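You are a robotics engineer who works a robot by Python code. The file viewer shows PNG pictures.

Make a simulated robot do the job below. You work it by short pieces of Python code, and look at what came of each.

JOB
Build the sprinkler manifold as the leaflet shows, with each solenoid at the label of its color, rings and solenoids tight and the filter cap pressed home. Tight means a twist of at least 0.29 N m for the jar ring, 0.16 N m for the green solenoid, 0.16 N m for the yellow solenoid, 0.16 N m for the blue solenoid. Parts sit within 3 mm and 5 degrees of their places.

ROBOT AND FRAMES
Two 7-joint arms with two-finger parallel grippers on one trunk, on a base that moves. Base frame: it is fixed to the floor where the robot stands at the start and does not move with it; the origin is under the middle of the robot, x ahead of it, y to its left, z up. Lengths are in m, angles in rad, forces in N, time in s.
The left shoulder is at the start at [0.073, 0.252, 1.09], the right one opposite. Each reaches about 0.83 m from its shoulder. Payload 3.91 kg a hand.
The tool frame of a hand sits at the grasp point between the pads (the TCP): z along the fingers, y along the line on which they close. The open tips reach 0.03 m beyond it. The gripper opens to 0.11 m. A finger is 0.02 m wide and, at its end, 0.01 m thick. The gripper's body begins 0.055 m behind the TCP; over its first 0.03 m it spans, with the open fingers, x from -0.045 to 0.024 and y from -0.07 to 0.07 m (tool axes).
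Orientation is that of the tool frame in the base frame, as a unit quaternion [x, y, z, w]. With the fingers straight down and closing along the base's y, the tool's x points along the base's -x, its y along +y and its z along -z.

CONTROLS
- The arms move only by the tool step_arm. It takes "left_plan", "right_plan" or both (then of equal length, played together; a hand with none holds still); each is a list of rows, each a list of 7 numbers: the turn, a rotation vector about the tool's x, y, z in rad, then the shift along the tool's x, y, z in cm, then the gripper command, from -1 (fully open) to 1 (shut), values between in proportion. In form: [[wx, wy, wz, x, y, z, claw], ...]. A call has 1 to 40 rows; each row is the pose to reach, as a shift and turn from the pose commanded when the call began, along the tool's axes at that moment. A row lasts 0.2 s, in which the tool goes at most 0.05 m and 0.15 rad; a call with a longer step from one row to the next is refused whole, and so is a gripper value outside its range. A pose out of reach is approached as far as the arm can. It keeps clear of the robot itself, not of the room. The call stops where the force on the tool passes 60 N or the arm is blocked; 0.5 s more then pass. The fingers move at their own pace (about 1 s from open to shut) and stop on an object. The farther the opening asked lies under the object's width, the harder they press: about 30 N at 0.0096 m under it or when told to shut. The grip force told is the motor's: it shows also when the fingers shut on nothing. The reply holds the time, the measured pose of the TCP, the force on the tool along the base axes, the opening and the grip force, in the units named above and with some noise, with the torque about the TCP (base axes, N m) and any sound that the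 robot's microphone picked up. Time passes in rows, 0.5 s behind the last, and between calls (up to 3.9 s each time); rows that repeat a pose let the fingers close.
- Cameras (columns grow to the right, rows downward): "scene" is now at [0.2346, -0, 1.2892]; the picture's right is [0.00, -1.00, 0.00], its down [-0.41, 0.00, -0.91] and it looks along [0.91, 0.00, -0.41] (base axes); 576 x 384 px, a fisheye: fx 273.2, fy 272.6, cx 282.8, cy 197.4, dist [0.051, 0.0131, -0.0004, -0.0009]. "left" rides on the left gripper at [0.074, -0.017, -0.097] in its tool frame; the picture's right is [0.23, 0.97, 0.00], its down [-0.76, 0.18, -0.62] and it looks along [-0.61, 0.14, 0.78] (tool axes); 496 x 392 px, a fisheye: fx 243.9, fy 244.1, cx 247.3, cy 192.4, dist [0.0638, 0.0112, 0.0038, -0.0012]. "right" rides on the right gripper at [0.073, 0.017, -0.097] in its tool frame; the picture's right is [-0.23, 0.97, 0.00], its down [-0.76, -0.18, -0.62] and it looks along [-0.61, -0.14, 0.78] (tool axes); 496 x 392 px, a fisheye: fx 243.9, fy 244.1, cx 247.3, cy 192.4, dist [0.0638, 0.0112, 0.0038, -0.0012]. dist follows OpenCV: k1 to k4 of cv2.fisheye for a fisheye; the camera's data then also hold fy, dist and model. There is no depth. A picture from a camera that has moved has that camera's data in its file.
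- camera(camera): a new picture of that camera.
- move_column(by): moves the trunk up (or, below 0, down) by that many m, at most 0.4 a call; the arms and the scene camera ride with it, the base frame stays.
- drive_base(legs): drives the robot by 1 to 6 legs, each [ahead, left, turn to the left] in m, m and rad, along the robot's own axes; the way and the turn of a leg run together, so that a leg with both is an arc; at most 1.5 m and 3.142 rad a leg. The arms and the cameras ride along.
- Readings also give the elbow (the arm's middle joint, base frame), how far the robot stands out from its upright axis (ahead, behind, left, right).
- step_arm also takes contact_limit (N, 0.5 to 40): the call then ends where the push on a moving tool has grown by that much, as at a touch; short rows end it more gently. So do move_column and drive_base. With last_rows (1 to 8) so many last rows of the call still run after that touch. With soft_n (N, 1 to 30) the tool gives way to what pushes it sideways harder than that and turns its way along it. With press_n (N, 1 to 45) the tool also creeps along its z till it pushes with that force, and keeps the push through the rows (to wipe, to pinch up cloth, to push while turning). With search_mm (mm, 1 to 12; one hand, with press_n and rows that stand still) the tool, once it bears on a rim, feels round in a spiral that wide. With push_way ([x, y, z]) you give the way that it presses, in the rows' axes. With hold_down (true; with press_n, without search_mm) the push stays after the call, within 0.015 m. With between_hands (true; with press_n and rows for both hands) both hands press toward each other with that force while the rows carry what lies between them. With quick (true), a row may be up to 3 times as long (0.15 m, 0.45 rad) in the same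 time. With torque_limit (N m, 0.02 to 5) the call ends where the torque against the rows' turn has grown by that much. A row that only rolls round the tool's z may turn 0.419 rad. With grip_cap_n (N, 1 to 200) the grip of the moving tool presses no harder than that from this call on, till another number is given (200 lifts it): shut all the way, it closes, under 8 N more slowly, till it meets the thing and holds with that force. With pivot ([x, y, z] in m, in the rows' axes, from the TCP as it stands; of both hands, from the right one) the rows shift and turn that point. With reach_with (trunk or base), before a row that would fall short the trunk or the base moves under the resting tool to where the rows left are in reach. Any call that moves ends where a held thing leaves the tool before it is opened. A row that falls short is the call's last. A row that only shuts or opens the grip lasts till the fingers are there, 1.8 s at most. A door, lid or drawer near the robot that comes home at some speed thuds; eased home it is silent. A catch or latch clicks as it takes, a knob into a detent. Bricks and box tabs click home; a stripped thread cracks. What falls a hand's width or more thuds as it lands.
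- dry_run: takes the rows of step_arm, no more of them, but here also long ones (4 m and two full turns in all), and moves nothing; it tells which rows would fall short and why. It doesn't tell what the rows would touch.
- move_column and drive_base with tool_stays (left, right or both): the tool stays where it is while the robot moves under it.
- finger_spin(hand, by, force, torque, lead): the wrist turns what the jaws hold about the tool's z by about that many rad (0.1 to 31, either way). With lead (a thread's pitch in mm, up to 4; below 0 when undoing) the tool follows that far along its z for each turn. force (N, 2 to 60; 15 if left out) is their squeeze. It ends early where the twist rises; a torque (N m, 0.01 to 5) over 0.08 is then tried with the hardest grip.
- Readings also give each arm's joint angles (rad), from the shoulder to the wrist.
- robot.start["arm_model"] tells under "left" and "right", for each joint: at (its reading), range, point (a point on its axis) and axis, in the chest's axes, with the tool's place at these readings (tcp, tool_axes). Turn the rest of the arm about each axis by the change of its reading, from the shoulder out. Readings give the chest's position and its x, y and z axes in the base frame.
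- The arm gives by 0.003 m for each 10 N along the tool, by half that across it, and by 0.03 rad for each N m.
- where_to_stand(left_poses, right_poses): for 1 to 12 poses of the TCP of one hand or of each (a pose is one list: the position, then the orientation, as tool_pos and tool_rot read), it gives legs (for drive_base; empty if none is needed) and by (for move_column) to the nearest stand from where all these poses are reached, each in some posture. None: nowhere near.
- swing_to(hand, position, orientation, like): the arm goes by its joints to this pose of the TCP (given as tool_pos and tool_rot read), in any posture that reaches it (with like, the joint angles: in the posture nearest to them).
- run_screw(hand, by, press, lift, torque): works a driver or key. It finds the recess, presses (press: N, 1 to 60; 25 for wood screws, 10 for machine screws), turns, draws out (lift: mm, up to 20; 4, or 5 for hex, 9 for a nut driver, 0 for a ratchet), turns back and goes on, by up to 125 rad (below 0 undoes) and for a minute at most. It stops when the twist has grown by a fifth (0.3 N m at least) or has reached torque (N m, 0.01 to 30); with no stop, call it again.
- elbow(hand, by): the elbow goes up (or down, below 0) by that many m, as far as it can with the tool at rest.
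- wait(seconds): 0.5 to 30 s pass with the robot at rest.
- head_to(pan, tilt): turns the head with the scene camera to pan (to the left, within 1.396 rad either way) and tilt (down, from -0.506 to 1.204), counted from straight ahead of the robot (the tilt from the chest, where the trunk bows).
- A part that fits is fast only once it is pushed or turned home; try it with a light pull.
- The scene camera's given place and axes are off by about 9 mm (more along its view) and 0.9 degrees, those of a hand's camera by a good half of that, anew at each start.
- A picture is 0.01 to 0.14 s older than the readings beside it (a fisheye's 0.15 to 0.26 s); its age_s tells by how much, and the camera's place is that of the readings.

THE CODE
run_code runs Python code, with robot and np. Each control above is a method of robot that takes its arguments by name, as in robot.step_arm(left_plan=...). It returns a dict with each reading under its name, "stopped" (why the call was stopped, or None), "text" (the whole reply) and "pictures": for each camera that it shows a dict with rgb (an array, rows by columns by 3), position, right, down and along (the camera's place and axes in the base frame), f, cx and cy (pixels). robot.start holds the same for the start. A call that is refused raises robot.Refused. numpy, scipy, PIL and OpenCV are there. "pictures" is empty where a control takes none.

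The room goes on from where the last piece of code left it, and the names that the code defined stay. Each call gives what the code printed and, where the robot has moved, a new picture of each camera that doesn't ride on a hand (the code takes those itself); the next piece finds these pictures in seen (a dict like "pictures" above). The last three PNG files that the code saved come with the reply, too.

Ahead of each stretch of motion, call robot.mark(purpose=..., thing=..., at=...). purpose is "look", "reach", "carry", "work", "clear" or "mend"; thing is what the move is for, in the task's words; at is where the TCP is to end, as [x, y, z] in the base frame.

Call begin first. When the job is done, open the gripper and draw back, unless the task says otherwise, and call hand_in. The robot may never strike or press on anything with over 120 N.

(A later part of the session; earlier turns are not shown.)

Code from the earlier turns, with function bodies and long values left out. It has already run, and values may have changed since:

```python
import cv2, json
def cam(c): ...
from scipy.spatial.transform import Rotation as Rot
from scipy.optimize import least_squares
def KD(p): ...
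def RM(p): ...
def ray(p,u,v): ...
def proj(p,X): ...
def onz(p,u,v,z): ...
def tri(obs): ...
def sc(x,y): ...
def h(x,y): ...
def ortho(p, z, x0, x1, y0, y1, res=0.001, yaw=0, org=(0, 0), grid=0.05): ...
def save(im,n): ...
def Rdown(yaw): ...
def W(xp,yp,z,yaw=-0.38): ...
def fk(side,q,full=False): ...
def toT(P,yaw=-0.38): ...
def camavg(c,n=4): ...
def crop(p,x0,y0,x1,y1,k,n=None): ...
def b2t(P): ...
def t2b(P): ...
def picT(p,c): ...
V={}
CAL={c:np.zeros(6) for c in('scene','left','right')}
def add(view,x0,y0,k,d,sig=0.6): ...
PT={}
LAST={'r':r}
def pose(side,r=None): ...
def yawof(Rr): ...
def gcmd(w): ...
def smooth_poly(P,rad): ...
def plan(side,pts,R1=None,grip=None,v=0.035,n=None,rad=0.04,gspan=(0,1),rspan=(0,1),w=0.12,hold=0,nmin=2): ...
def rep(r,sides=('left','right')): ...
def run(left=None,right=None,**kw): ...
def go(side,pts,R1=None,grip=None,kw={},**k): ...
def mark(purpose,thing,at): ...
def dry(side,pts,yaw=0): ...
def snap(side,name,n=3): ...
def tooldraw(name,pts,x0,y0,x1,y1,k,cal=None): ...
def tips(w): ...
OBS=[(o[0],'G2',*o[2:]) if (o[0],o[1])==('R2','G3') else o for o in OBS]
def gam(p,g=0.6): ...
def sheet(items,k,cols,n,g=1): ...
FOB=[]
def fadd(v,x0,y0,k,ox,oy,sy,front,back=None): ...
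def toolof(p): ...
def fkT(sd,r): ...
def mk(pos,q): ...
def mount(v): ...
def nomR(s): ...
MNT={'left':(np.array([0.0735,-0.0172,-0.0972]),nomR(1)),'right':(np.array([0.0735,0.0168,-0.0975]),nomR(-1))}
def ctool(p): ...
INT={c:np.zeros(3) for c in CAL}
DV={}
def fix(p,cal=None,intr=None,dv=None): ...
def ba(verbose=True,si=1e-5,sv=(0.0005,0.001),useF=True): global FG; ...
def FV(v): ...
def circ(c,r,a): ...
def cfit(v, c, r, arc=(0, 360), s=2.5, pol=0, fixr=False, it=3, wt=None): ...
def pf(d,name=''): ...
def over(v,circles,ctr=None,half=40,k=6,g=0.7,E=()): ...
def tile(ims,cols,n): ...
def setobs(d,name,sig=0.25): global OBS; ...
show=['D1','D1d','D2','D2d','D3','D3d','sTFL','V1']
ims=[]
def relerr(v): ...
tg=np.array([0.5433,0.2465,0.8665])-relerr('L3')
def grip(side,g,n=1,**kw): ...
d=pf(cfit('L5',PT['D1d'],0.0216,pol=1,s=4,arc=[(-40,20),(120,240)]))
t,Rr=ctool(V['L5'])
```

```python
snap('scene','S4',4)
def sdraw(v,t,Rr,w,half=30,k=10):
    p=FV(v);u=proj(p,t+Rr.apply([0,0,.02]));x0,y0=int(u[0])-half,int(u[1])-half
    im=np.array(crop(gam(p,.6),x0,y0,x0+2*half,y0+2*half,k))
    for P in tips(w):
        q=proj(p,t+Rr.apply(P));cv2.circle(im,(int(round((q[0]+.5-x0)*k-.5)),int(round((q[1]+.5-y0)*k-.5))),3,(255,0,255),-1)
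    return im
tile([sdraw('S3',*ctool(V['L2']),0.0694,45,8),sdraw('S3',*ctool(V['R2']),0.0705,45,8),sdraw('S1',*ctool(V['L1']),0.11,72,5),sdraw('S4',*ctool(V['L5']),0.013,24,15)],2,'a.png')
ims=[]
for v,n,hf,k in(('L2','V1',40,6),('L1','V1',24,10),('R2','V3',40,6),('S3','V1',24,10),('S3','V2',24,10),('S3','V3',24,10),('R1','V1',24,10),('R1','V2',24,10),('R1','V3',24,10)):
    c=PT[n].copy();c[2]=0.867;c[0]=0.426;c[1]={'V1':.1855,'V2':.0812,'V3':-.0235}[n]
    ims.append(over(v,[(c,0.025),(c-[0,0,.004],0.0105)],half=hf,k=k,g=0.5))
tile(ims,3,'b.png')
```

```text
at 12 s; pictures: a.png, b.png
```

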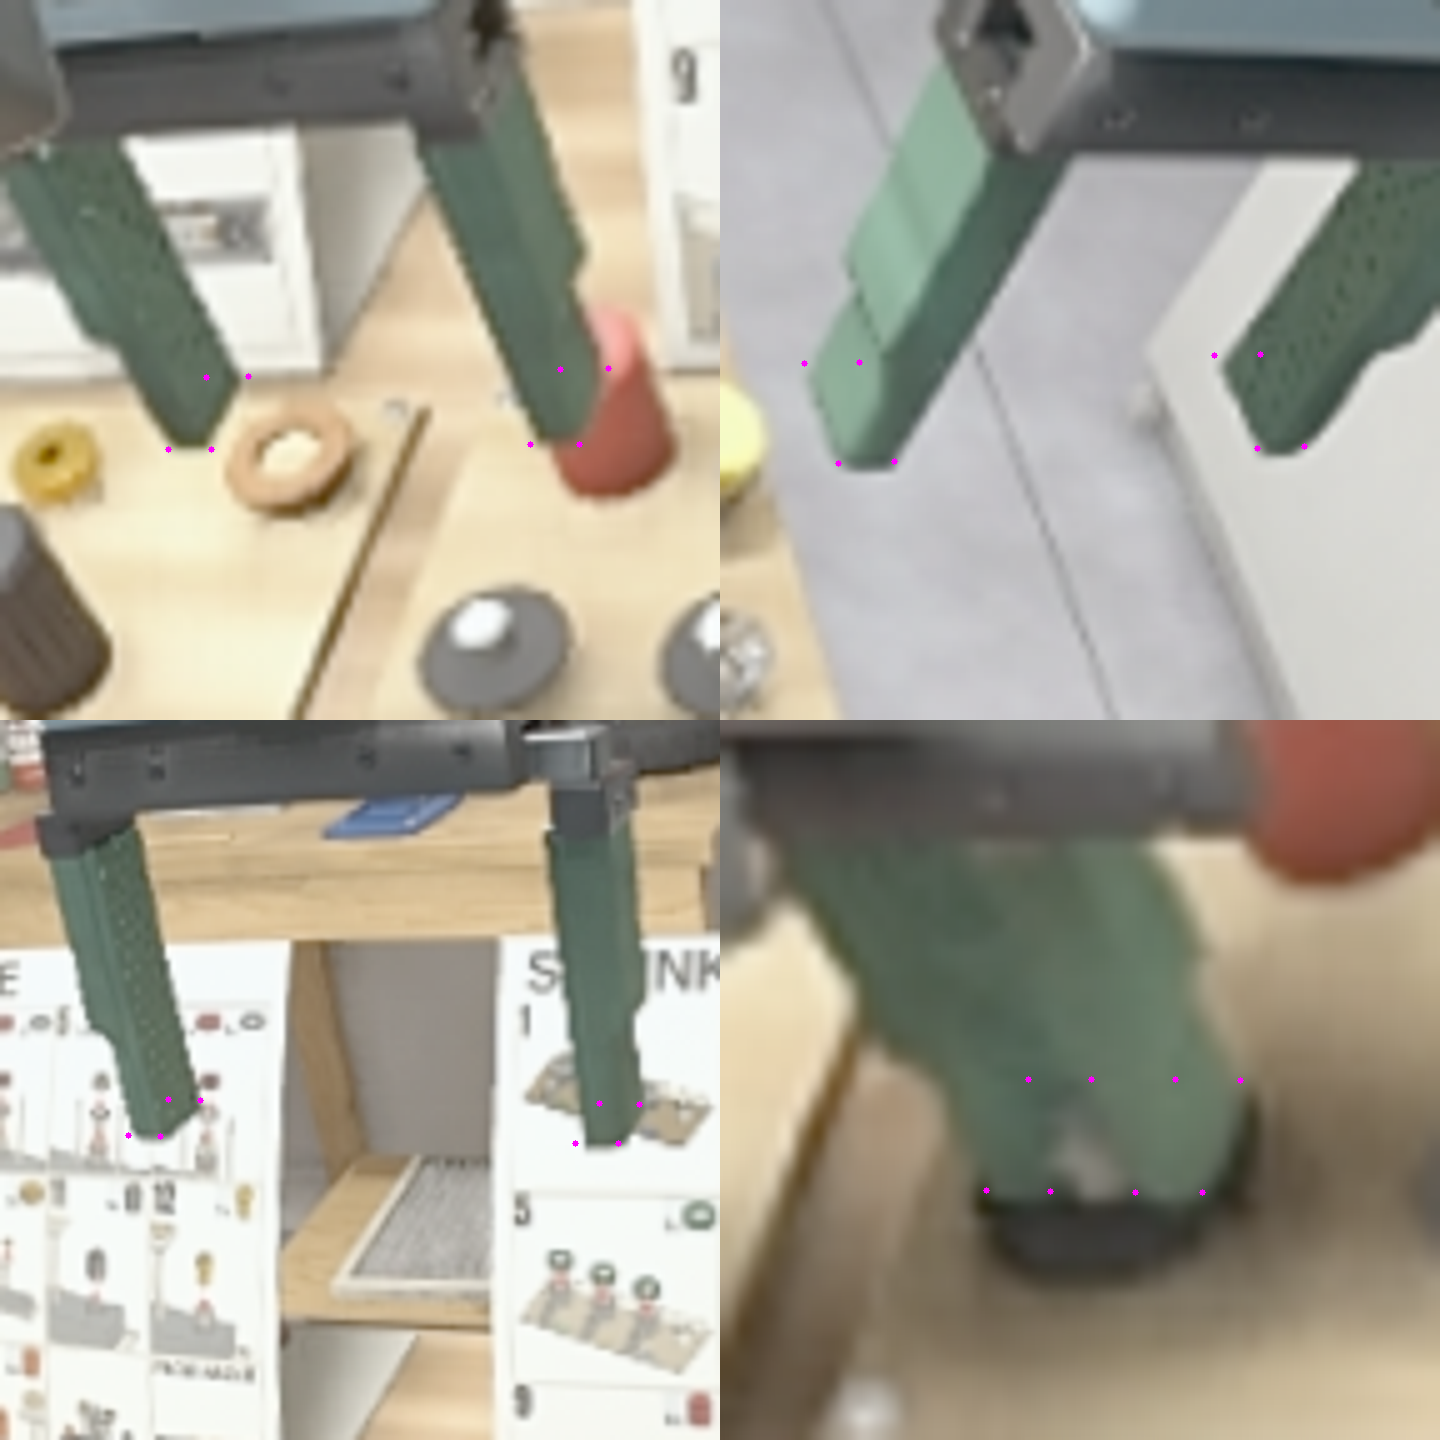

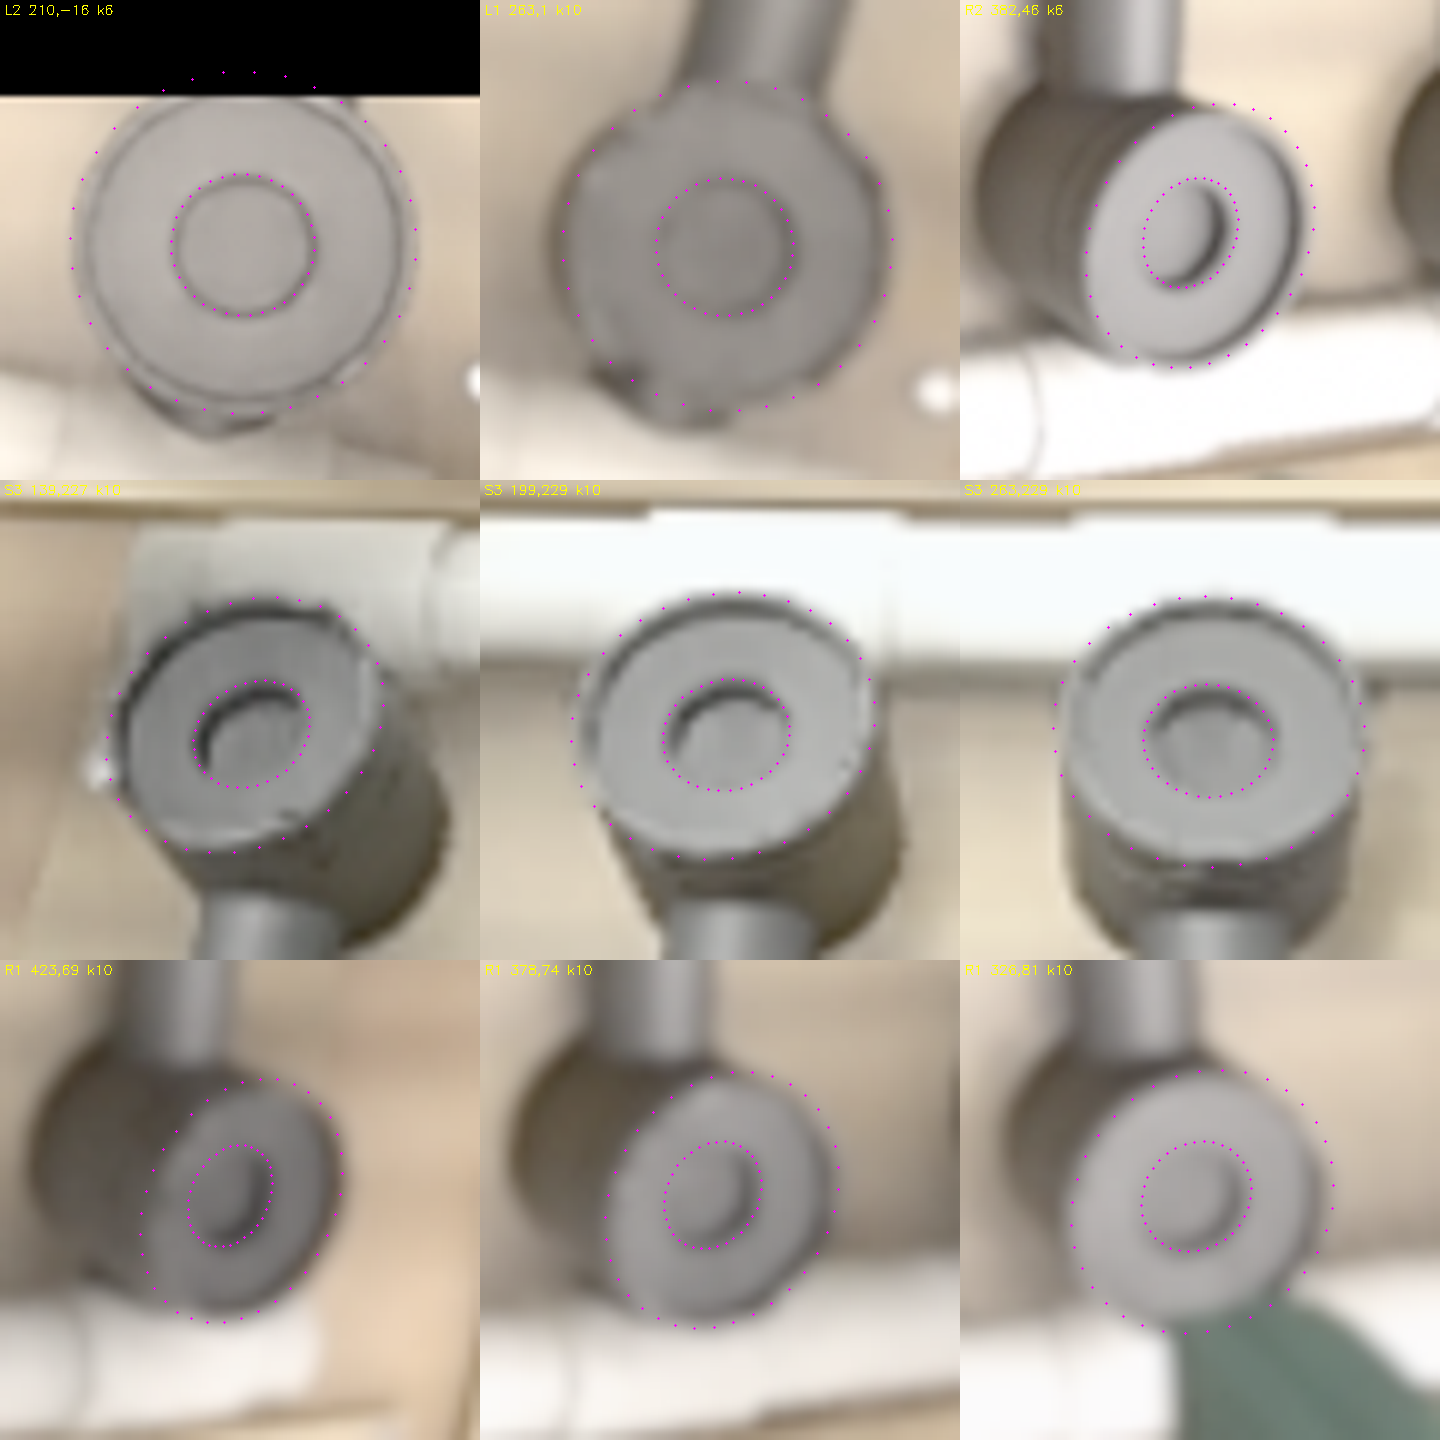

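```python
SOB=[]  # (scene view, hand view, tool point spec (sx,sy,thick), u, v)
def sadd(sv_,hv,w,half,k,ox,oy,d):
    p=FV(sv_);t,Rr=ctool(V[hv]);u=proj(p,t+Rr.apply([0,0,.02]));x0,y0=int(u[0])-half,int(u[1])-half
    for (sx,sy),(x,y) in d.items(): SOB.append((sv_,hv,sx,sy,x0+(x-ox+.5)/k-.5,y0+(y-oy+.5)/k-.5))
sadd('S3','L2',0,45,8,0,0,{(1,1):(204,448),(-1,1):(242,383),(1,-1):(538,443)})
sadd('S3','R2',0,45,8,720,0,{(1,1):(889,471),(1,-1):(1263,457),(-1,-1):(1221,366)})
sadd('S1','L1',0,72,5,0,720,{(1,1):(160,1140),(-1,1):(199,1108),(1,-1):(585,1148)})
TOUCH=[('L4','D1d',0.0315,0.001)]
def avgview(v,extra=None):
    # mean of the camera's given place and the place from the tool reading
    p=V[v]
    if 'pos0' not in p: p['pos0']=p['position'].copy();p['R0']=RM(p).copy()
    t,Rr=p['tool'];a,b=MNT[p['cam']]
    Rc=Rot.from_matrix(p['R0']);R2=Rr*b;Rm=(Rc*Rot.from_rotvec((Rc.inv()*R2).as_rotvec()*0.4))
    tc=p['pos0']-(Rc*b.inv()).apply(a);ts=[tc,t]+([extra] if extra is not None else [])
    p['position']=np.mean(ts,0)+(Rm*b.inv()).apply(a);p['right'],p['down'],p['along']=Rm.as_matrix().T
for v in V:
    if V[v]['cam']!='scene': avgview(v)
FG=np.array([.0095,.001,.03,0])
def ba(verbose=True,si=1e-5,sv=(0.0006,0.0012),fs=0.5):
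    global FG
    names=sorted({o[1] for o in OBS})
    names=[n for n in names if sum(o[1]==n for o in OBS)>1]
    ob=[o for o in OBS if o[1] in names]
    X0=np.array([PT[n] if n in PT else tri([(FV(o[0]),o[2],o[3]) for o in ob if o[1]==n])[0] for n in names])
    cs=['scene','left','right'];sg=np.array([[.006,.006,.010]+[.009]*3,[.004,.004,.006]+[.005]*3,[.004,.004,.006]+[.005]*3])
    views=sorted({o[0] for o in ob});nv=len(views);n0=34+6*nv;vi={v:j for j,v in enumerate(views)}
    idx={v:[i for i,o in enumerate(ob) if o[0]==v] for v in views}
    ni=np.array([names.index(o[1]) for o in ob]);uv=np.array([o[2:4] for o in ob]);s=np.array([o[4] for o in ob])
    ct={v:ctool(V[v]) for v in V if V[v]['cam']!='scene'};cm={v:(ct[v][0],ct[v][1].as_matrix()) for v in ct}
    fv={o[0] for o in FOB}
    def f(x):
        cal={c:x[6*i:6*i+6] for i,c in enumerate(cs)};intr={c:x[21+3*i:24+3*i] for i,c in enumerate(cs)};X=x[n0:].reshape(-1,3);res=np.zeros((len(ob),2))
        dv=x[34:n0].reshape(-1,6);F={}
        for j,v in enumerate(views):
            P=X[ni[idx[v]]];F[v]=fix(V[v],cal,intr,dv[j])
            if v in('S0','L0','R0'): P=P@Rot.from_euler('z',x[20]).as_matrix().T+[x[18],x[19],0]
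            res[idx[v]]=proj(F[v],P)-uv[idx[v]]
        fr=[];fx={v:fix(V[v],cal,intr) for v in fv}
        tp=lambda v,sx,sy: cm[v][0]+cm[v][1]@[sx*x[30],sy*(V[v]['w']/2*(1+x[33])+x[31]),x[32]]
        for v,sx,sy,u,w in FOB: fr.append((proj(fx[v],tp(v,sx,sy))-[u,w])/fs)
        for a,v,sx,sy,u,w in SOB: fr.append((proj(F[a],tp(v,sx,sy)+dv[vi[v]][:3])-[u,w])/0.5)
        tr=[(cm[v][0][2]+dv[vi[v]][2]-X[names.index(n)][2]-dz)/sd for v,n,dz,sd in TOUCH]
        return np.concatenate([(res/s[:,None]).ravel(),np.ravel(fr),tr,x[:18]/sg.ravel(),x[18:21]/[.003,.003,.002],x[21:30]/si,(x[30:34]-[.01,0,.03,0])/[.001,.002,.001,.02],(dv/([sv[0]]*3+[sv[1]]*3)).ravel()])
    x0=np.concatenate([CAL[c] for c in cs]+[np.zeros(12),FG,np.ravel([DV.get(v,np.zeros(6)) for v in views]),X0.ravel()])
    so=least_squares(f,x0,loss='soft_l1',f_scale=2,x_scale=0.001,max_nfev=12,ftol=1e-5)
    cov=np.sqrt(np.diag(np.linalg.inv(so.jac.T@so.jac)))
    for i,c in enumerate(cs):
        CAL[c]=so.x[6*i:6*i+6];INT[c]=so.x[21+3*i:24+3*i];print(c,np.round(CAL[c]*1e3,1),'+-',np.round(cov[6*i:6*i+6]*1e3,1),'int',np.round(INT[c]*[100,250,250],2))
    FG=so.x[30:34];print('cost',round(so.cost,1),'base',so.x[18:21],'finger',FG)
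    ff=f(so.x);m=2*len(ob);res=ff[:m].reshape(-1,2)*s[:,None]
    print('rms',{v:round(float(np.sqrt((res[idx[v]]**2).mean())),2) for v in views})
    ba.fr=ff[m:m+2*len(FOB)].reshape(-1,2)*fs;m+=2*len(FOB);ba.sr=ff[m:m+2*len(SOB)].reshape(-1,2)*.5;m+=2*len(SOB)
    print('finger rms',np.sqrt((ba.fr**2).mean()),np.sqrt((ba.sr**2).mean()),'touch',ff[m:m+len(TOUCH)])
    for j,v in enumerate(views): DV[v]=so.x[34+6*j:40+6*j]
    for o,e in zip(ob,res):
        if np.hypot(*e)>1.5: print(' out',o[:2],e)
    for i,n in enumerate(names):
        PT[n]=so.x[n0+3*i:n0+3+3*i]
        if verbose is True or (verbose and n in verbose): print(n,PT[n],np.round(cov[n0+3*i:n0+3+3*i]*1e3,1))
OBS=[o for o in OBS if o[1] not in('V1','V2','V3')]
def addc(v,x0,y0,k,ox,oy,n,x,y,sig): add(v,x0,y0,k,{n:(x-ox,y-oy)},sig)
addc('L2',210,-16,6,0,0,'V1',245,246,.25);addc('L1',263,1,10,480,0,'V1',724,246,.3);addc('R2',382,46,6,960,0,'V3',1185,238,.4)
addc('S3',139,227,10,0,480,'V1',250,733,.3);addc('S3',199,229,10,480,480,'V2',728,735,.3);addc('S3',263,229,10,960,480,'V3',1210,741,.3)
addc('R1',423,69,10,0,960,'V1',229,1196,.4);addc('R1',378,74,10,480,960,'V2',711,1198,.4);addc('R1',326,81,10,960,960,'V3',1193,1200,.4)
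add('L2',0,0,3,dict(V2=(410,21)),.6);add('L1',0,0,3,dict(V2=(658,28)),.5)
addc('L4',195,80,6,0,0,'D1',366,418,.5)
fadd('L4',195,80,6,0,0,-1,(217,262));fadd('L4',195,80,6,0,0,1,(548,334),(492,490))
crop(V['L4'],0,0,496,280,3,'a.png')
d=cfit('L4',PT['D1d'],0.0216,pol=1,s=4,arc=[(-40,40),(130,230)]);setobs(d,'D1d',.4)
for n in('D2','D3'):
    d=pf(cfit('L4',PT[n+'d'],0.0216,pol=1,s=3),n);setobs(d,n+'d',0.4)
    d=pf(cfit('L4',PT[n],0.0073,pol=-1,s=3),n);setobs(d,n,0.3)
show=['D1','D1d','D2','D2d','D3','D3d','sTFL','V1','V2','V3']
ba(show)
print(np.round(ba.fr,1).tolist(),np.round(ba.sr,1).tolist())
for v in DV: print(v,np.round(DV[v]*1e3,1))
```

```text
D2 L4 c [0.5426 0.177  0.8334] r 21.61 rms 0.15 n 47/72
D2 L4 c [0.5417 0.1777 0.8456] r 7.10 rms 0.14 n 72/72
D3 L4 c [0.5426 0.1085 0.8338] r 21.48 rms 0.15 n 45/72
D3 L4 c [0.542  0.1096 0.8451] r 7.28 rms 0.28 n 72/72
scene [  6.9   3.8 -11.7  -4.8  18.   -1.9] +- [1.1 1.2 1.  2.2 2.1 1.5] int [-0. -0. -0.]
left [-4.4  6.4  8.9 -5.7  3.2 -1.7] +- [0.3 0.6 0.9 2.1 1.9 1.5] int [ 0. -0. -0.]
right [  1.3   0.3  12.5 -15.3  -7.1   1.4] +- [0.3 0.6 0.9 2.2 1.8 1.4] int [ 0.  0. -0.]
cost 117.5 base [ 0.0014  0.0005 -0.0003] finger [0.0094 0.0009 0.0297 0.0109]
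rms {'L0': 0.34, 'L1': 0.3, 'L2': 0.15, 'L3': 0.16, 'L4': 0.19, 'R0': 0.38, 'R1': 0.25, 'R2': 0.23, 'S0': 0.31, 'S1': 0.23, 'S3': 0.26}
finger rms 0.9608075849289279 0.21849433329096118 touch [0.9574]
D1 [0.5424 0.246  0.8462] [0.9 0.6 1.7]
D1d [0.5421 0.2459 0.8355] [0.7 0.5 1.1]
D2 [0.5421 0.1779 0.8467] [0.6 0.4 1.2]
D2d [0.5424 0.1778 0.8353] [0.6 0.4 1.2]
D3 [0.5425 0.1097 0.8462] [0.6 0.5 1.1]
D3d [0.5424 0.1097 0.8357] [0.6 0.5 1.2]
V1 [0.4257 0.1856 0.8643] [0.5 0.4 1.3]
V2 [0.426  0.081  0.8642] [0.6 0.5 1.3]
V3 [ 0.4269 -0.0234  0.8624] [0.8 0.6 1.5]
sTFL [0.5049 0.276  0.8275] [0.7 0.8 1.8]
[[0.6, -0.8], [0.5, -0.5], [-0.0, 0.4], [-0.0, -0.8], [0.1, -0.4], [-0.2, -0.1], [-0.1, -0.5], [-1.1, 0.3], [-0.8, 0.3], [0.2, -0.9], [0.4, 0.0], [2.3, -0.2], [2.2, -0.1], [-3.5, 0.2], [-0.7, -0.0], [-0.7, 0.0], [-0.2, 0.5], [-1.2, 0.1], [0.8, 0.8], [0.3, 2.2]] [[0.2, 0.2], [-0.3, -0.3], [-0.2, 0.3], [-0.2, -0.4], [-0.1, -0.3], [0.1, 0.1], [0.1, 0.1], [-0.3, -0.4], [-0.0, 0.0]]
L0 [-0.   0.1 -0.  -0.   0.2  0.6]
L1 [ 0.4  0.2 -0.6  0.6 -0.6 -0.6]
L2 [-0.3  0.3 -0.1  0.2  0.3  0.6]
R0 [-0.2 -0.1  0.   0.2  0.3 -0.2]
R1 [ 0.5 -0.1  0.2  0.3 -0.9 -0.8]
R2 [-0.5 -0.3 -0.6 -0.8  0.1  0.1]
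S0 [ 0.1 -0.1  0.  -0.4  0.  -0.2]
S1 [ 0.3  0.2 -0.3  0.4  0.1 -0.1]
S3 [-0.2 -0.1  0.4 -0.1 -0.2  0.2]
L3 [-0.3 -0.6  0.5 -0.6 -0.   0.2]
L4 [ 0.3  0.4  0.4 -0.1 -0.2  0.3]
at 12 s; pictures: a.png
```

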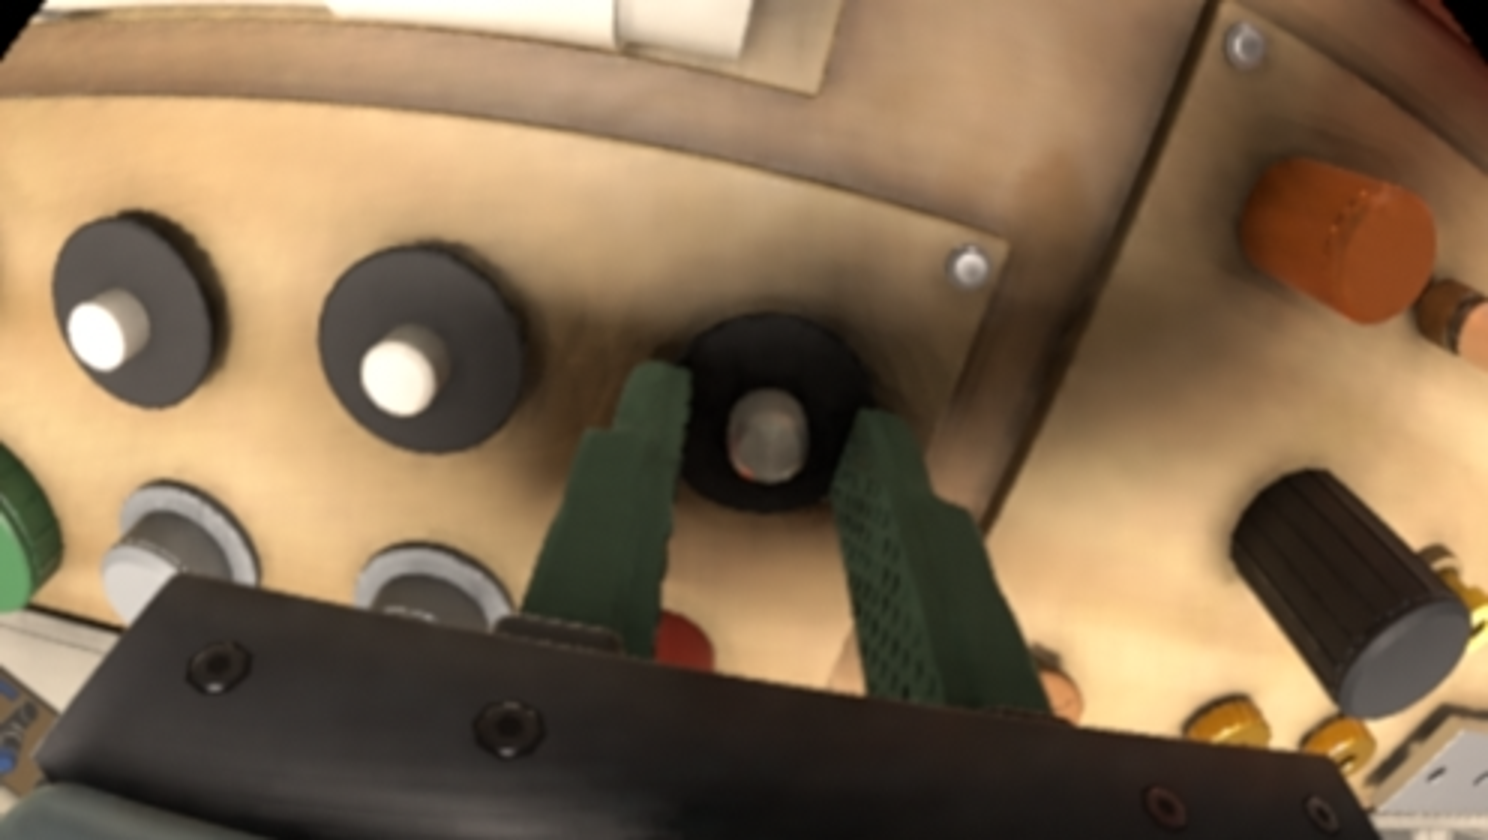

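```python
rr=robot.camera(camera='left');print(rr['text'],rr['taken'],rr['pictures']['left']['age_s'],b2t(rr['pictures']['left']['position']),V['L5']['pos0'])
a=cv2.cvtColor(rr['pictures']['left']['rgb'],cv2.COLOR_RGB2GRAY).astype(np.float32);b=cv2.cvtColor(V['L5']['rgb'],cv2.COLOR_RGB2GRAY).astype(np.float32)
print(cv2.phaseCorrelate(a[40:160,20:180],b[40:160,20:180]))
snap('right','R3');V['R3']['w']=0.0705
for v in('R2','R3'): print(V[v].get('pos0',V[v]['position']))
sheet([('R2',160,140,40,50),('R2',305,110,40,50),('R2',220,30,40,50),('R3',160,140,40,50),('R3',305,110,40,50),('R3',220,30,40,50)],10,3,'a.png',0.6)
```

```text
taken  0.208 [0.4722 0.2288 0.9657] [0.4722 0.2288 0.9657]
((-0.06135521454812931, 0.011176531498087172), 0.962833753824234)
[ 0.3298 -0.1936  1.1185]
[ 0.3295 -0.1936  1.1186]
at 12 s; pictures: a.png
```

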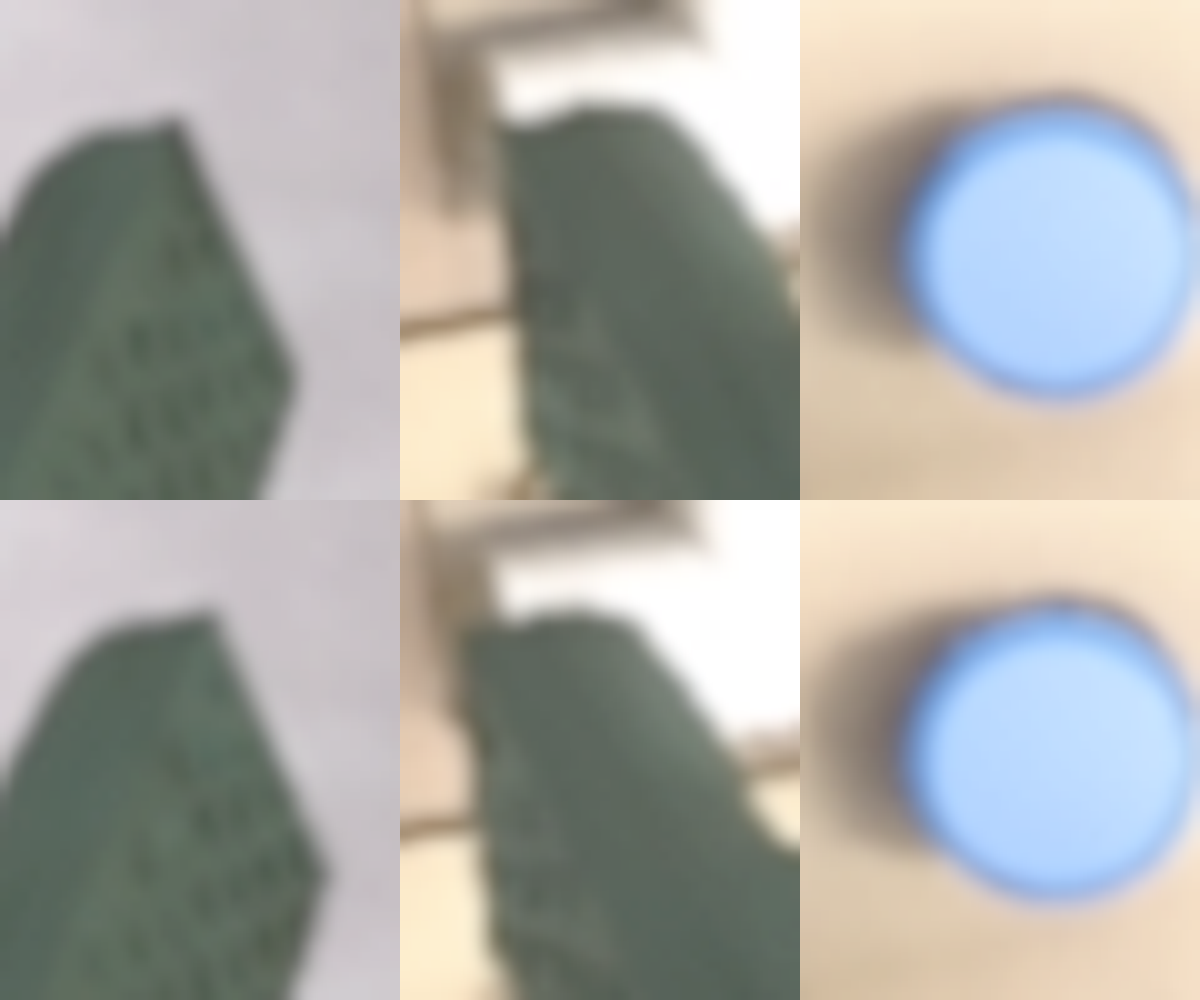

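```python
FOB=[o for o in FOB if o[0]!='R2']
fadd('R2',160,140,10,0,500,-1,(217,608),(331,872));fadd('R2',305,110,10,400,500,1,(467,632))
add('L4',0,0,3,dict(sTFL=(968,267),sO1=(1245,45)),0.5)
ba(show)
mark('carry','diaphragm',[0.4257,0.1856,0.897])
go('left',[[0.543,0.246,0.925],[0.47,0.208,0.935],[0.4257,0.1856,0.925]],0,rad=0.04,v=0.03)
def snap(side,name,n=3):
    V[name]=picT(camavg(side,n),side);V[name]['w']=LAST['r'].get(side+'_grip_width')
    if side!='scene': V[name]['tool']=pose(side);avgview(name)
    return V[name]
snap('left','L6');print(ctool(V['L6'])[0])
crop(gam(V['L6'],.7),0,0,496,280,3,'a.png')
```

```text
scene [  6.9   3.7 -12.4  -4.3  18.6  -2. ] +- [1.1 1.2 1.  2.2 2.1 1.5] int [-0. -0. -0.]
left [-4.4  6.6  8.4 -5.5  2.5 -1.6] +- [0.3 0.6 0.9 2.1 1.9 1.5] int [ 0. -0. -0.]
right [  1.2   0.7  11.2 -14.9  -8.    1.4] +- [0.3 0.6 0.9 2.2 1.7 1.4] int [ 0.  0. -0.]
cost 91.8 base [ 0.0016  0.0003 -0.0002] finger [0.0094 0.0005 0.0294 0.0198]
rms {'L0': 0.33, 'L1': 0.3, 'L2': 0.15, 'L3': 0.16, 'L4': 0.18, 'R0': 0.39, 'R1': 0.25, 'R2': 0.24, 'S0': 0.31, 'S1': 0.23, 'S3': 0.27}
finger rms 0.5345814181206014 0.24204247123451034 touch [0.871]
D1 [0.5423 0.2459 0.8466] [0.9 0.6 1.7]
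D1d [0.5421 0.2459 0.8358] [0.7 0.5 1. ]
D2 [0.542  0.1778 0.8472] [0.6 0.5 1.2]
D2d [0.5423 0.1776 0.8357] [0.6 0.4 1.2]
D3 [0.5423 0.1095 0.8469] [0.6 0.5 1.2]
D3d [0.5422 0.1095 0.8363] [0.6 0.5 1.2]
V1 [0.4255 0.1855 0.8648] [0.5 0.4 1.3]
V2 [0.4258 0.0809 0.8647] [0.6 0.5 1.3]
V3 [ 0.4265 -0.0236  0.8632] [0.8 0.6 1.5]
sTFL [0.5049 0.2759 0.8278] [0.7 0.7 1.8]
left p [0.4262 0.1877 0.9217] yaw 0.001 tilt [-0.0043  0.0011] F [ 0.9 -0.3 -0.1] T [ 0.02 -0.   -0.02] w 0.0128 gf 12.6 q [2.196, 0.829, -1.646, 2.15, 1.634, -1.536, 1.318]
   {'stopped': None, 't': 13.9, "left joints allow a turn about the tool's z of": [4.189, -1.745]} {}
[0.426  0.1876 0.9219]
at 14 s; pictures: scene, a.png
```

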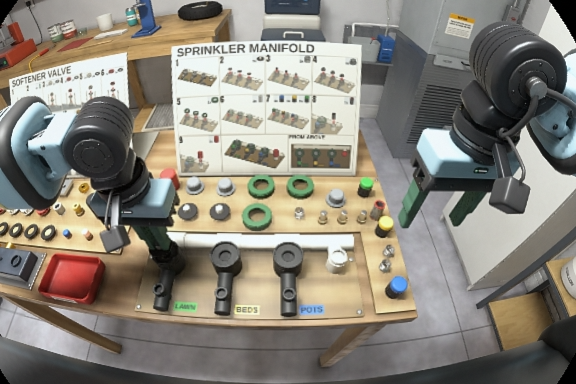

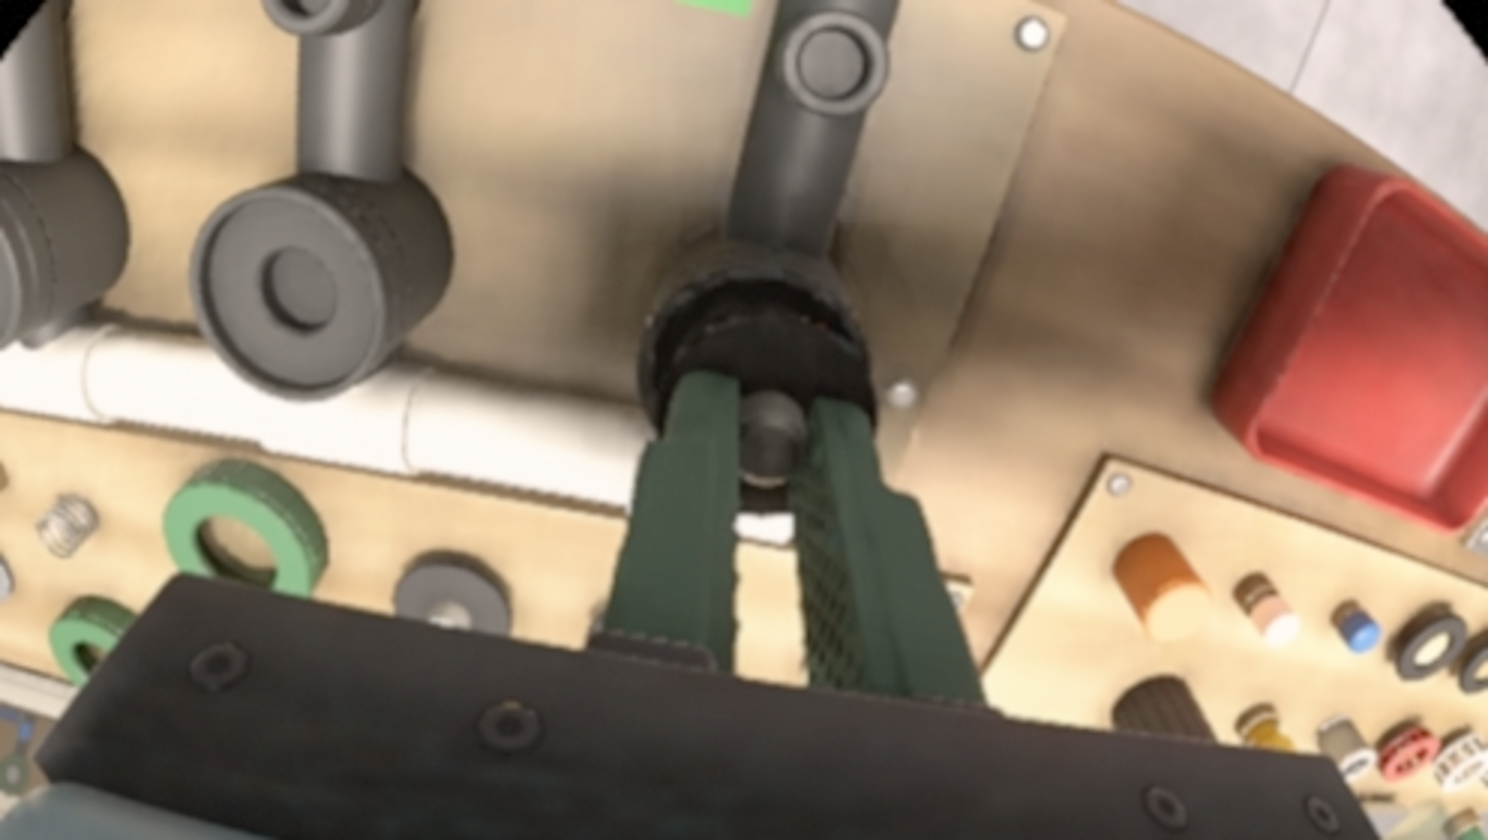

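```python
add('L6',0,0,3,dict(sBFL=(1031,33),sBBL=(902,393),sO1=(1119,484),O1=(834,62)),0.4)
ba([])
ims=[]
c=PT['V2']+[0,0,.004]
d1=pf(cfit('L6',c,0.025,pol=0,s=3,arc=(-130,50)),'V2 rim');d2=pf(cfit('L6',PT['V2'],0.0105,pol=0,s=2.5),'V2 recess')
ims.append(over('L6',[(d1['c'],d1['r']),(d2['c'],d2['r'])],half=50,k=7,g=.5,E=[d1['E'],d2['E']]))
t,Rr=ctool(V['L6']);t=t+DV['L6'][:3]
c=PT['V1']+[0,0,.004]
ims.append(over('L6',[(c,0.025),(c,0.0227),(t+Rr.apply([0,0,.0315]),0.0215)],half=50,k=7,g=.4))
d=pf(cfit('L6',PT['O1'],0.0105,pol=0,s=3),'O1');ims.append(over('L6',[(d['c'],d['r'])],half=35,k=10,g=.6,E=[d['E']]))
tile(ims,2,'a.png');print(t,PT['V1'],PT['O1'])
```

```text
scene [  6.9   3.6 -12.5  -4.5  18.4  -1.7] +- [1.1 1.2 1.  2.2 2.1 1.5] int [-0. -0. -0.]
left [-4.4  6.7  8.5 -4.9  2.4 -1.5] +- [0.3 0.6 0.9 2.1 1.9 1.5] int [ 0. -0. -0.]
right [  1.1   0.8  11.1 -14.3  -7.6   1.6] +- [0.3 0.6 0.9 2.1 1.7 1.4] int [ 0.  0. -0.]
cost 94.5 base [ 0.0015  0.0001 -0.0002] finger [0.0094 0.0005 0.0294 0.0199]
rms {'L0': 0.34, 'L1': 0.31, 'L2': 0.15, 'L3': 0.16, 'L4': 0.19, 'L6': 0.13, 'R0': 0.39, 'R1': 0.26, 'R2': 0.24, 'S0': 0.32, 'S1': 0.23, 'S3': 0.27}
finger rms 0.5326956097341158 0.24411500895772495 touch [0.8982]
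V2 rim L6 c [0.4264 0.0794 0.8688] r 24.45 rms 0.50 n 19/36
V2 recess L6 c [0.4247 0.0796 0.8648] r 10.26 rms 0.29 n 58/72
O1 L6 c [0.3593 0.1853 0.8628] r 9.69 rms 0.29 n 55/72
[0.4266 0.1874 0.9216] [0.4253 0.1856 0.8649] [0.3592 0.185  0.8628]
at 14 s; pictures: a.png
```

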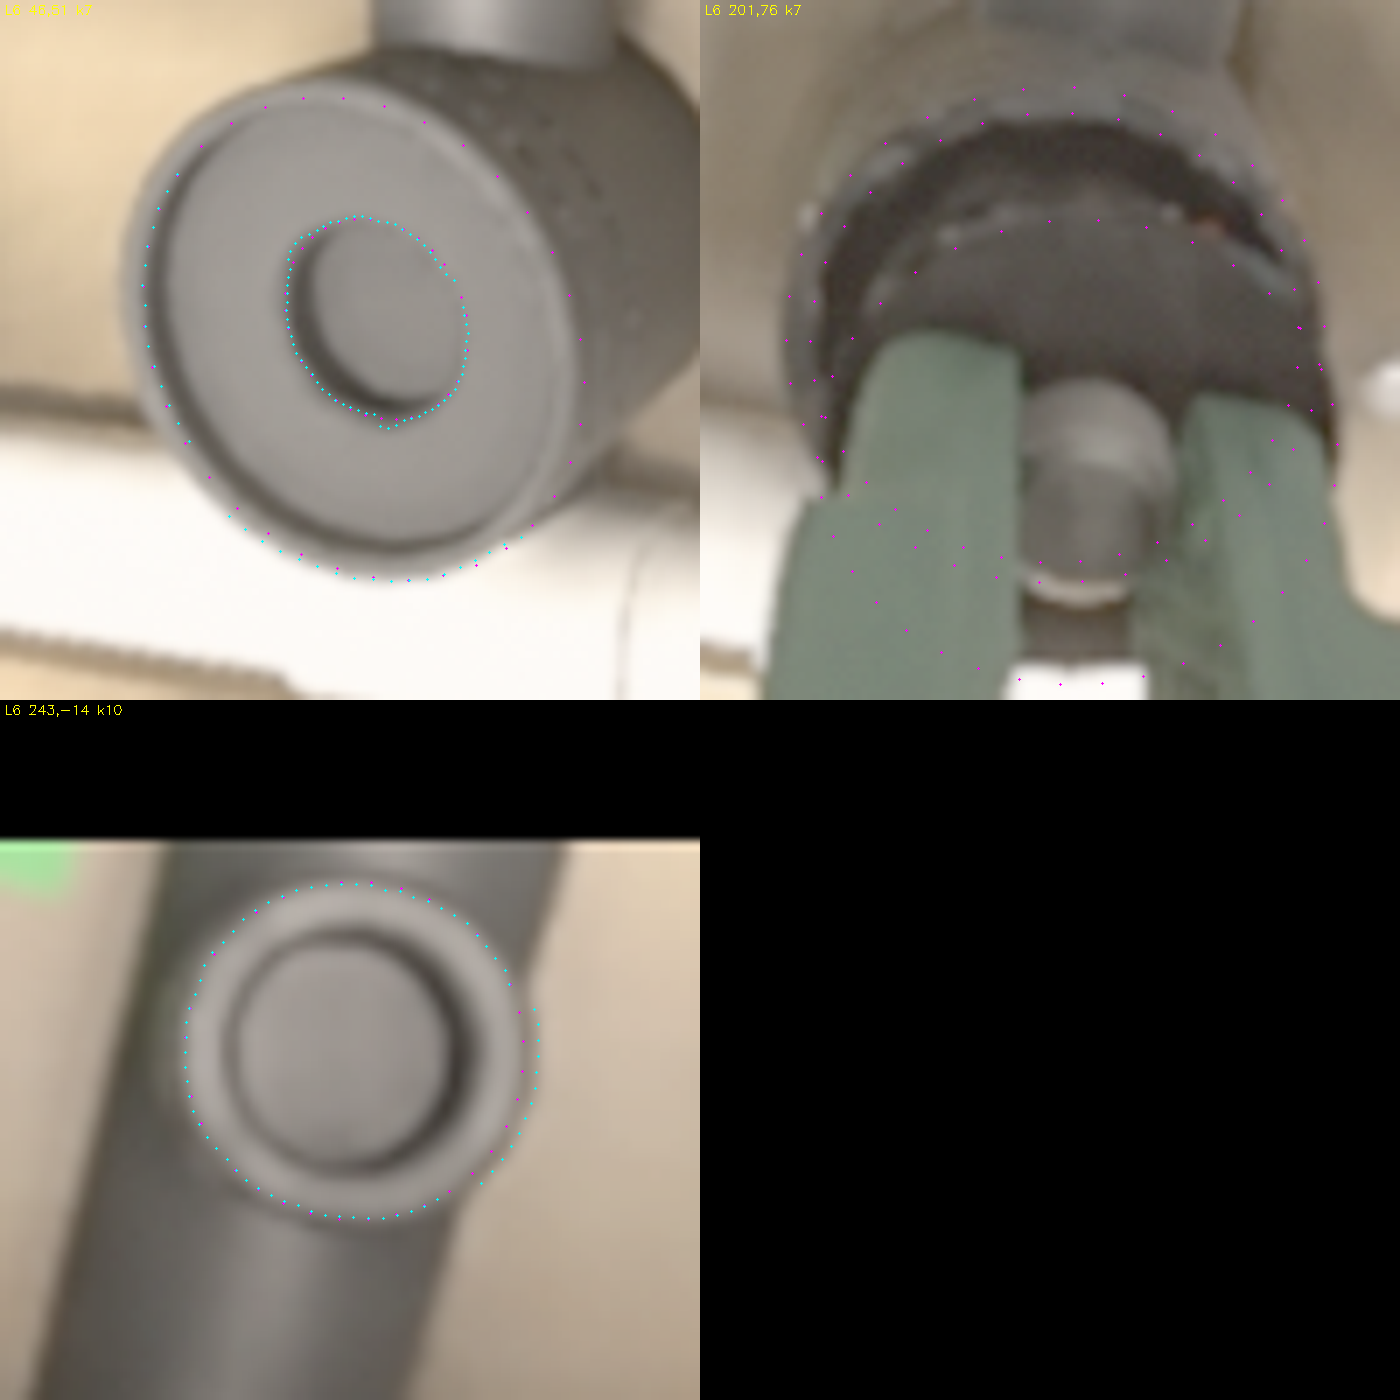

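```python
ims=[]
def rimfit(v,n,arc=(0,360),fixr=False,s=2,sig=0.3,half=None):
    c=PT.get(n+'r',PT[n]+[0,0,.004]);d=pf(cfit(v,c,0.0225,pol=1,s=s,arc=arc,fixr=fixr),n+'r');setobs(d,n+'r',sig)
    hf=half or int(np.linalg.norm(proj(FV(v),c)-proj(FV(v),c+[.033,0,0])));ims.append(over(v,[(d['c'],d['r'])],half=hf,k=max(1,200//hf),g=.45,E=[d['E']]));return d
rimfit('L6','V2',s=3,sig=.25);rimfit('L6','V1',arc=(95,275),s=2.5,half=50);rimfit('R3','V3',s=2.5)
for n in('V1','V2','V3'): rimfit('S3',n,s=1.5)
rimfit('L2','V1',arc=(-120,120),s=1.2,sig=.5)
setobs(cfit('L6',PT['V2'],0.0103,pol=1,s=2.5),'V2',.3)
d=pf(cfit('L6',PT['O1'],0.0072,pol=1,s=2.5));setobs(d,'O1',.25);ims.append(over('L6',[(d['c'],d['r'])],half=25,k=8,E=[d['E']]))
tile(ims,4,'a.png')
OBS=[o for o in OBS if (o[0],o[1])!=('L2','V1r')]
OBS=[('R2',*o[1:]) if o[0]=='R3' else o for o in OBS]
OBS=[o for o in OBS if o[1]!='V3r' or True]
ba(['V1','V1r','V2','V2r','V3','V3r','O1','O2','O3'])
def tool(v):
    t,Rr=ctool(V[v]);d=DV.get(v,np.zeros(6));Rd=Rot.from_rotvec(d[3:]);cp=fix(V[v])['position']
    return cp+d[:3]+Rd.apply(t-cp),Rd*Rr
t,Rr=tool('L6');print(t,Rr.apply([0,0,1]))
d=pf(cfit('L6',t+Rr.apply([.0016,0,.0315]),0.0215,pol=0,s=1.5,arc=[(-10,15),(130,230)],fixr=True));print(Rr.inv().apply(d['c']-t))
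```

```text
V2r L6 c [0.4269 0.0785 0.8688] r 24.19 rms 0.63 n 28/72
V1r L6 c [0.426  0.1856 0.8689] r 22.97 rms 0.50 n 21/36
V3r R3 c [ 0.427  -0.0246  0.8673] r 25.78 rms 0.30 n 32/72
V1r S3 c [0.4276 0.1876 0.8689] r 22.39 rms 0.22 n 42/72
V2r S3 c [0.4281 0.0817 0.8688] r 22.69 rms 0.29 n 47/72
V3r S3 c [ 0.429  -0.024   0.8673] r 22.65 rms 0.29 n 50/72
V1r L2 c [0.4256 0.1856 0.8689] r 23.17 rms 0.15 n 44/48
 L6 c [0.3594 0.185  0.8628] r 7.45 rms 0.15 n 72/72
scene [  7.1   3.7 -12.6  -4.5  18.2  -1.9] +- [1.1 1.2 0.9 2.2 2.1 1.5] int [-0. -0. -0.]
left [-4.3  6.8  8.4 -4.3  2.4 -1.7] +- [0.3 0.6 0.9 2.  1.9 1.5] int [ 0. -0. -0.]
right [  1.2   0.8  11.1 -14.1  -7.8   1.7] +- [0.3 0.6 0.9 2.2 1.7 1.4] int [ 0.  0. -0.]
cost 103.1 base [ 0.0014 -0.     -0.    ] finger [0.0094 0.0005 0.0295 0.0206]
rms {'L0': 0.34, 'L1': 0.31, 'L2': 0.18, 'L3': 0.17, 'L4': 0.2, 'L6': 0.13, 'R0': 0.39, 'R1': 0.25, 'R2': 0.25, 'S0': 0.32, 'S1': 0.23, 'S3': 0.28}
finger rms 0.5376973125684732 0.2729610636277057 touch [0.8877]
O1 [0.3599 0.1855 0.8615] [0.6 0.5 1.5]
O2 [0.3598 0.0806 0.8623] [1.2 1.  2.6]
O3 [ 0.3602 -0.0244  0.8614] [0.7 0.7 1.6]
V1 [0.4251 0.1854 0.865 ] [0.5 0.4 1.3]
V1r [0.4248 0.1854 0.873 ] [0.9 0.5 2. ]
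V2 [0.425  0.0806 0.8655] [0.6 0.4 1.2]
V2r [0.4263 0.0809 0.8718] [0.7 0.5 1.3]
V3 [ 0.4262 -0.0236  0.8635] [0.8 0.6 1.5]
V3r [ 0.4274 -0.0244  0.8662] [0.8 0.6 1.5]
[0.4272 0.1877 0.9213] [-0.0044  0.0006 -1.    ]
 L6 c [0.4253 0.1878 0.8898] r 21.50 rms 0.88 n 8/25
[0.0018 0.0001 0.0315]
at 14 s; pictures: a.png
```

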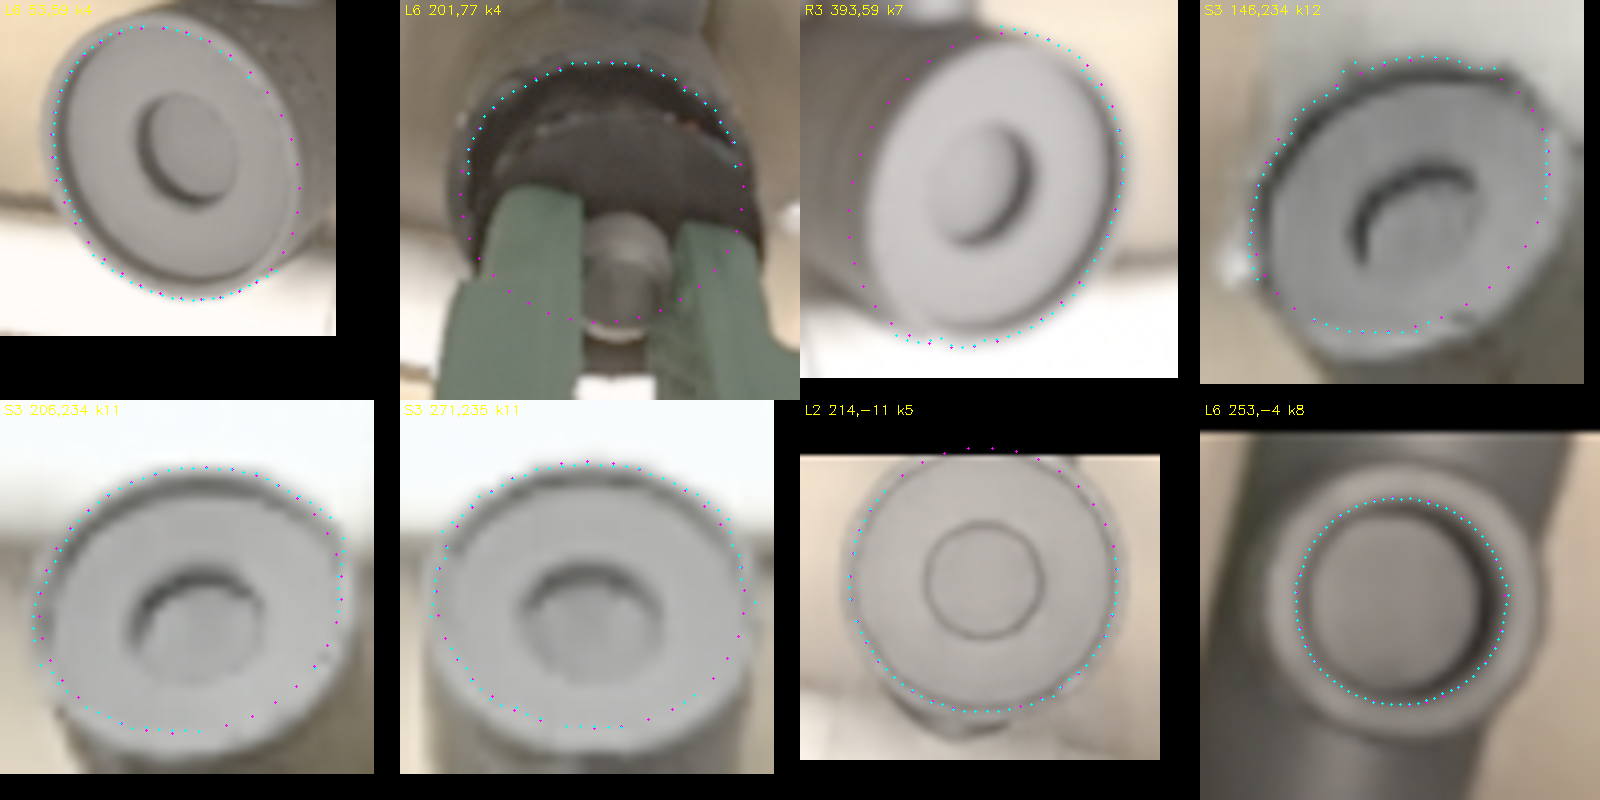

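```python
OBS=[o for o in OBS if o[1] not in('V1r','V2r','V3r')]
p0,_=pose('left');d=np.array([0.0004,-0.002,0])
go('left',[p0+d+[0,0,-0.008],p0+d+[0,0,-0.027]],None,kw=dict(contact_limit=4),v=0.006,rad=0.004)
snap('left','L7');print(ctool(V['L7'])[0])
crop(gam(V['L7'],.5),180,60,330,200,7,'a.png')
```

```text
left p [0.4273 0.185  0.9042] yaw 0.001 tilt [-0.0043  0.0011] F [ 0.6 -0.3  0.3] T [-0.02 -0.01 -0.02] w 0.0128 gf 13.5 q [2.159, 0.824, -1.66, 2.147, 1.592, -1.513, 1.321]
   {'stopped': "stopped in row 6 (left hand): the force on the tool changed by as much as was asked; the commanded pose now lies on the row's line, as far along as the tool got", 't': 15.7, "left joints allow a turn about the tool's z of": [4.189, -1.571], 'stopped in row 6 (left hand)': "the force on the tool changed by as much as was asked; the commanded pose now lies on the row's line, as far along as the tool got"} {}
[0.4275 0.1858 0.9038]
at 16 s; pictures: scene, a.png
```

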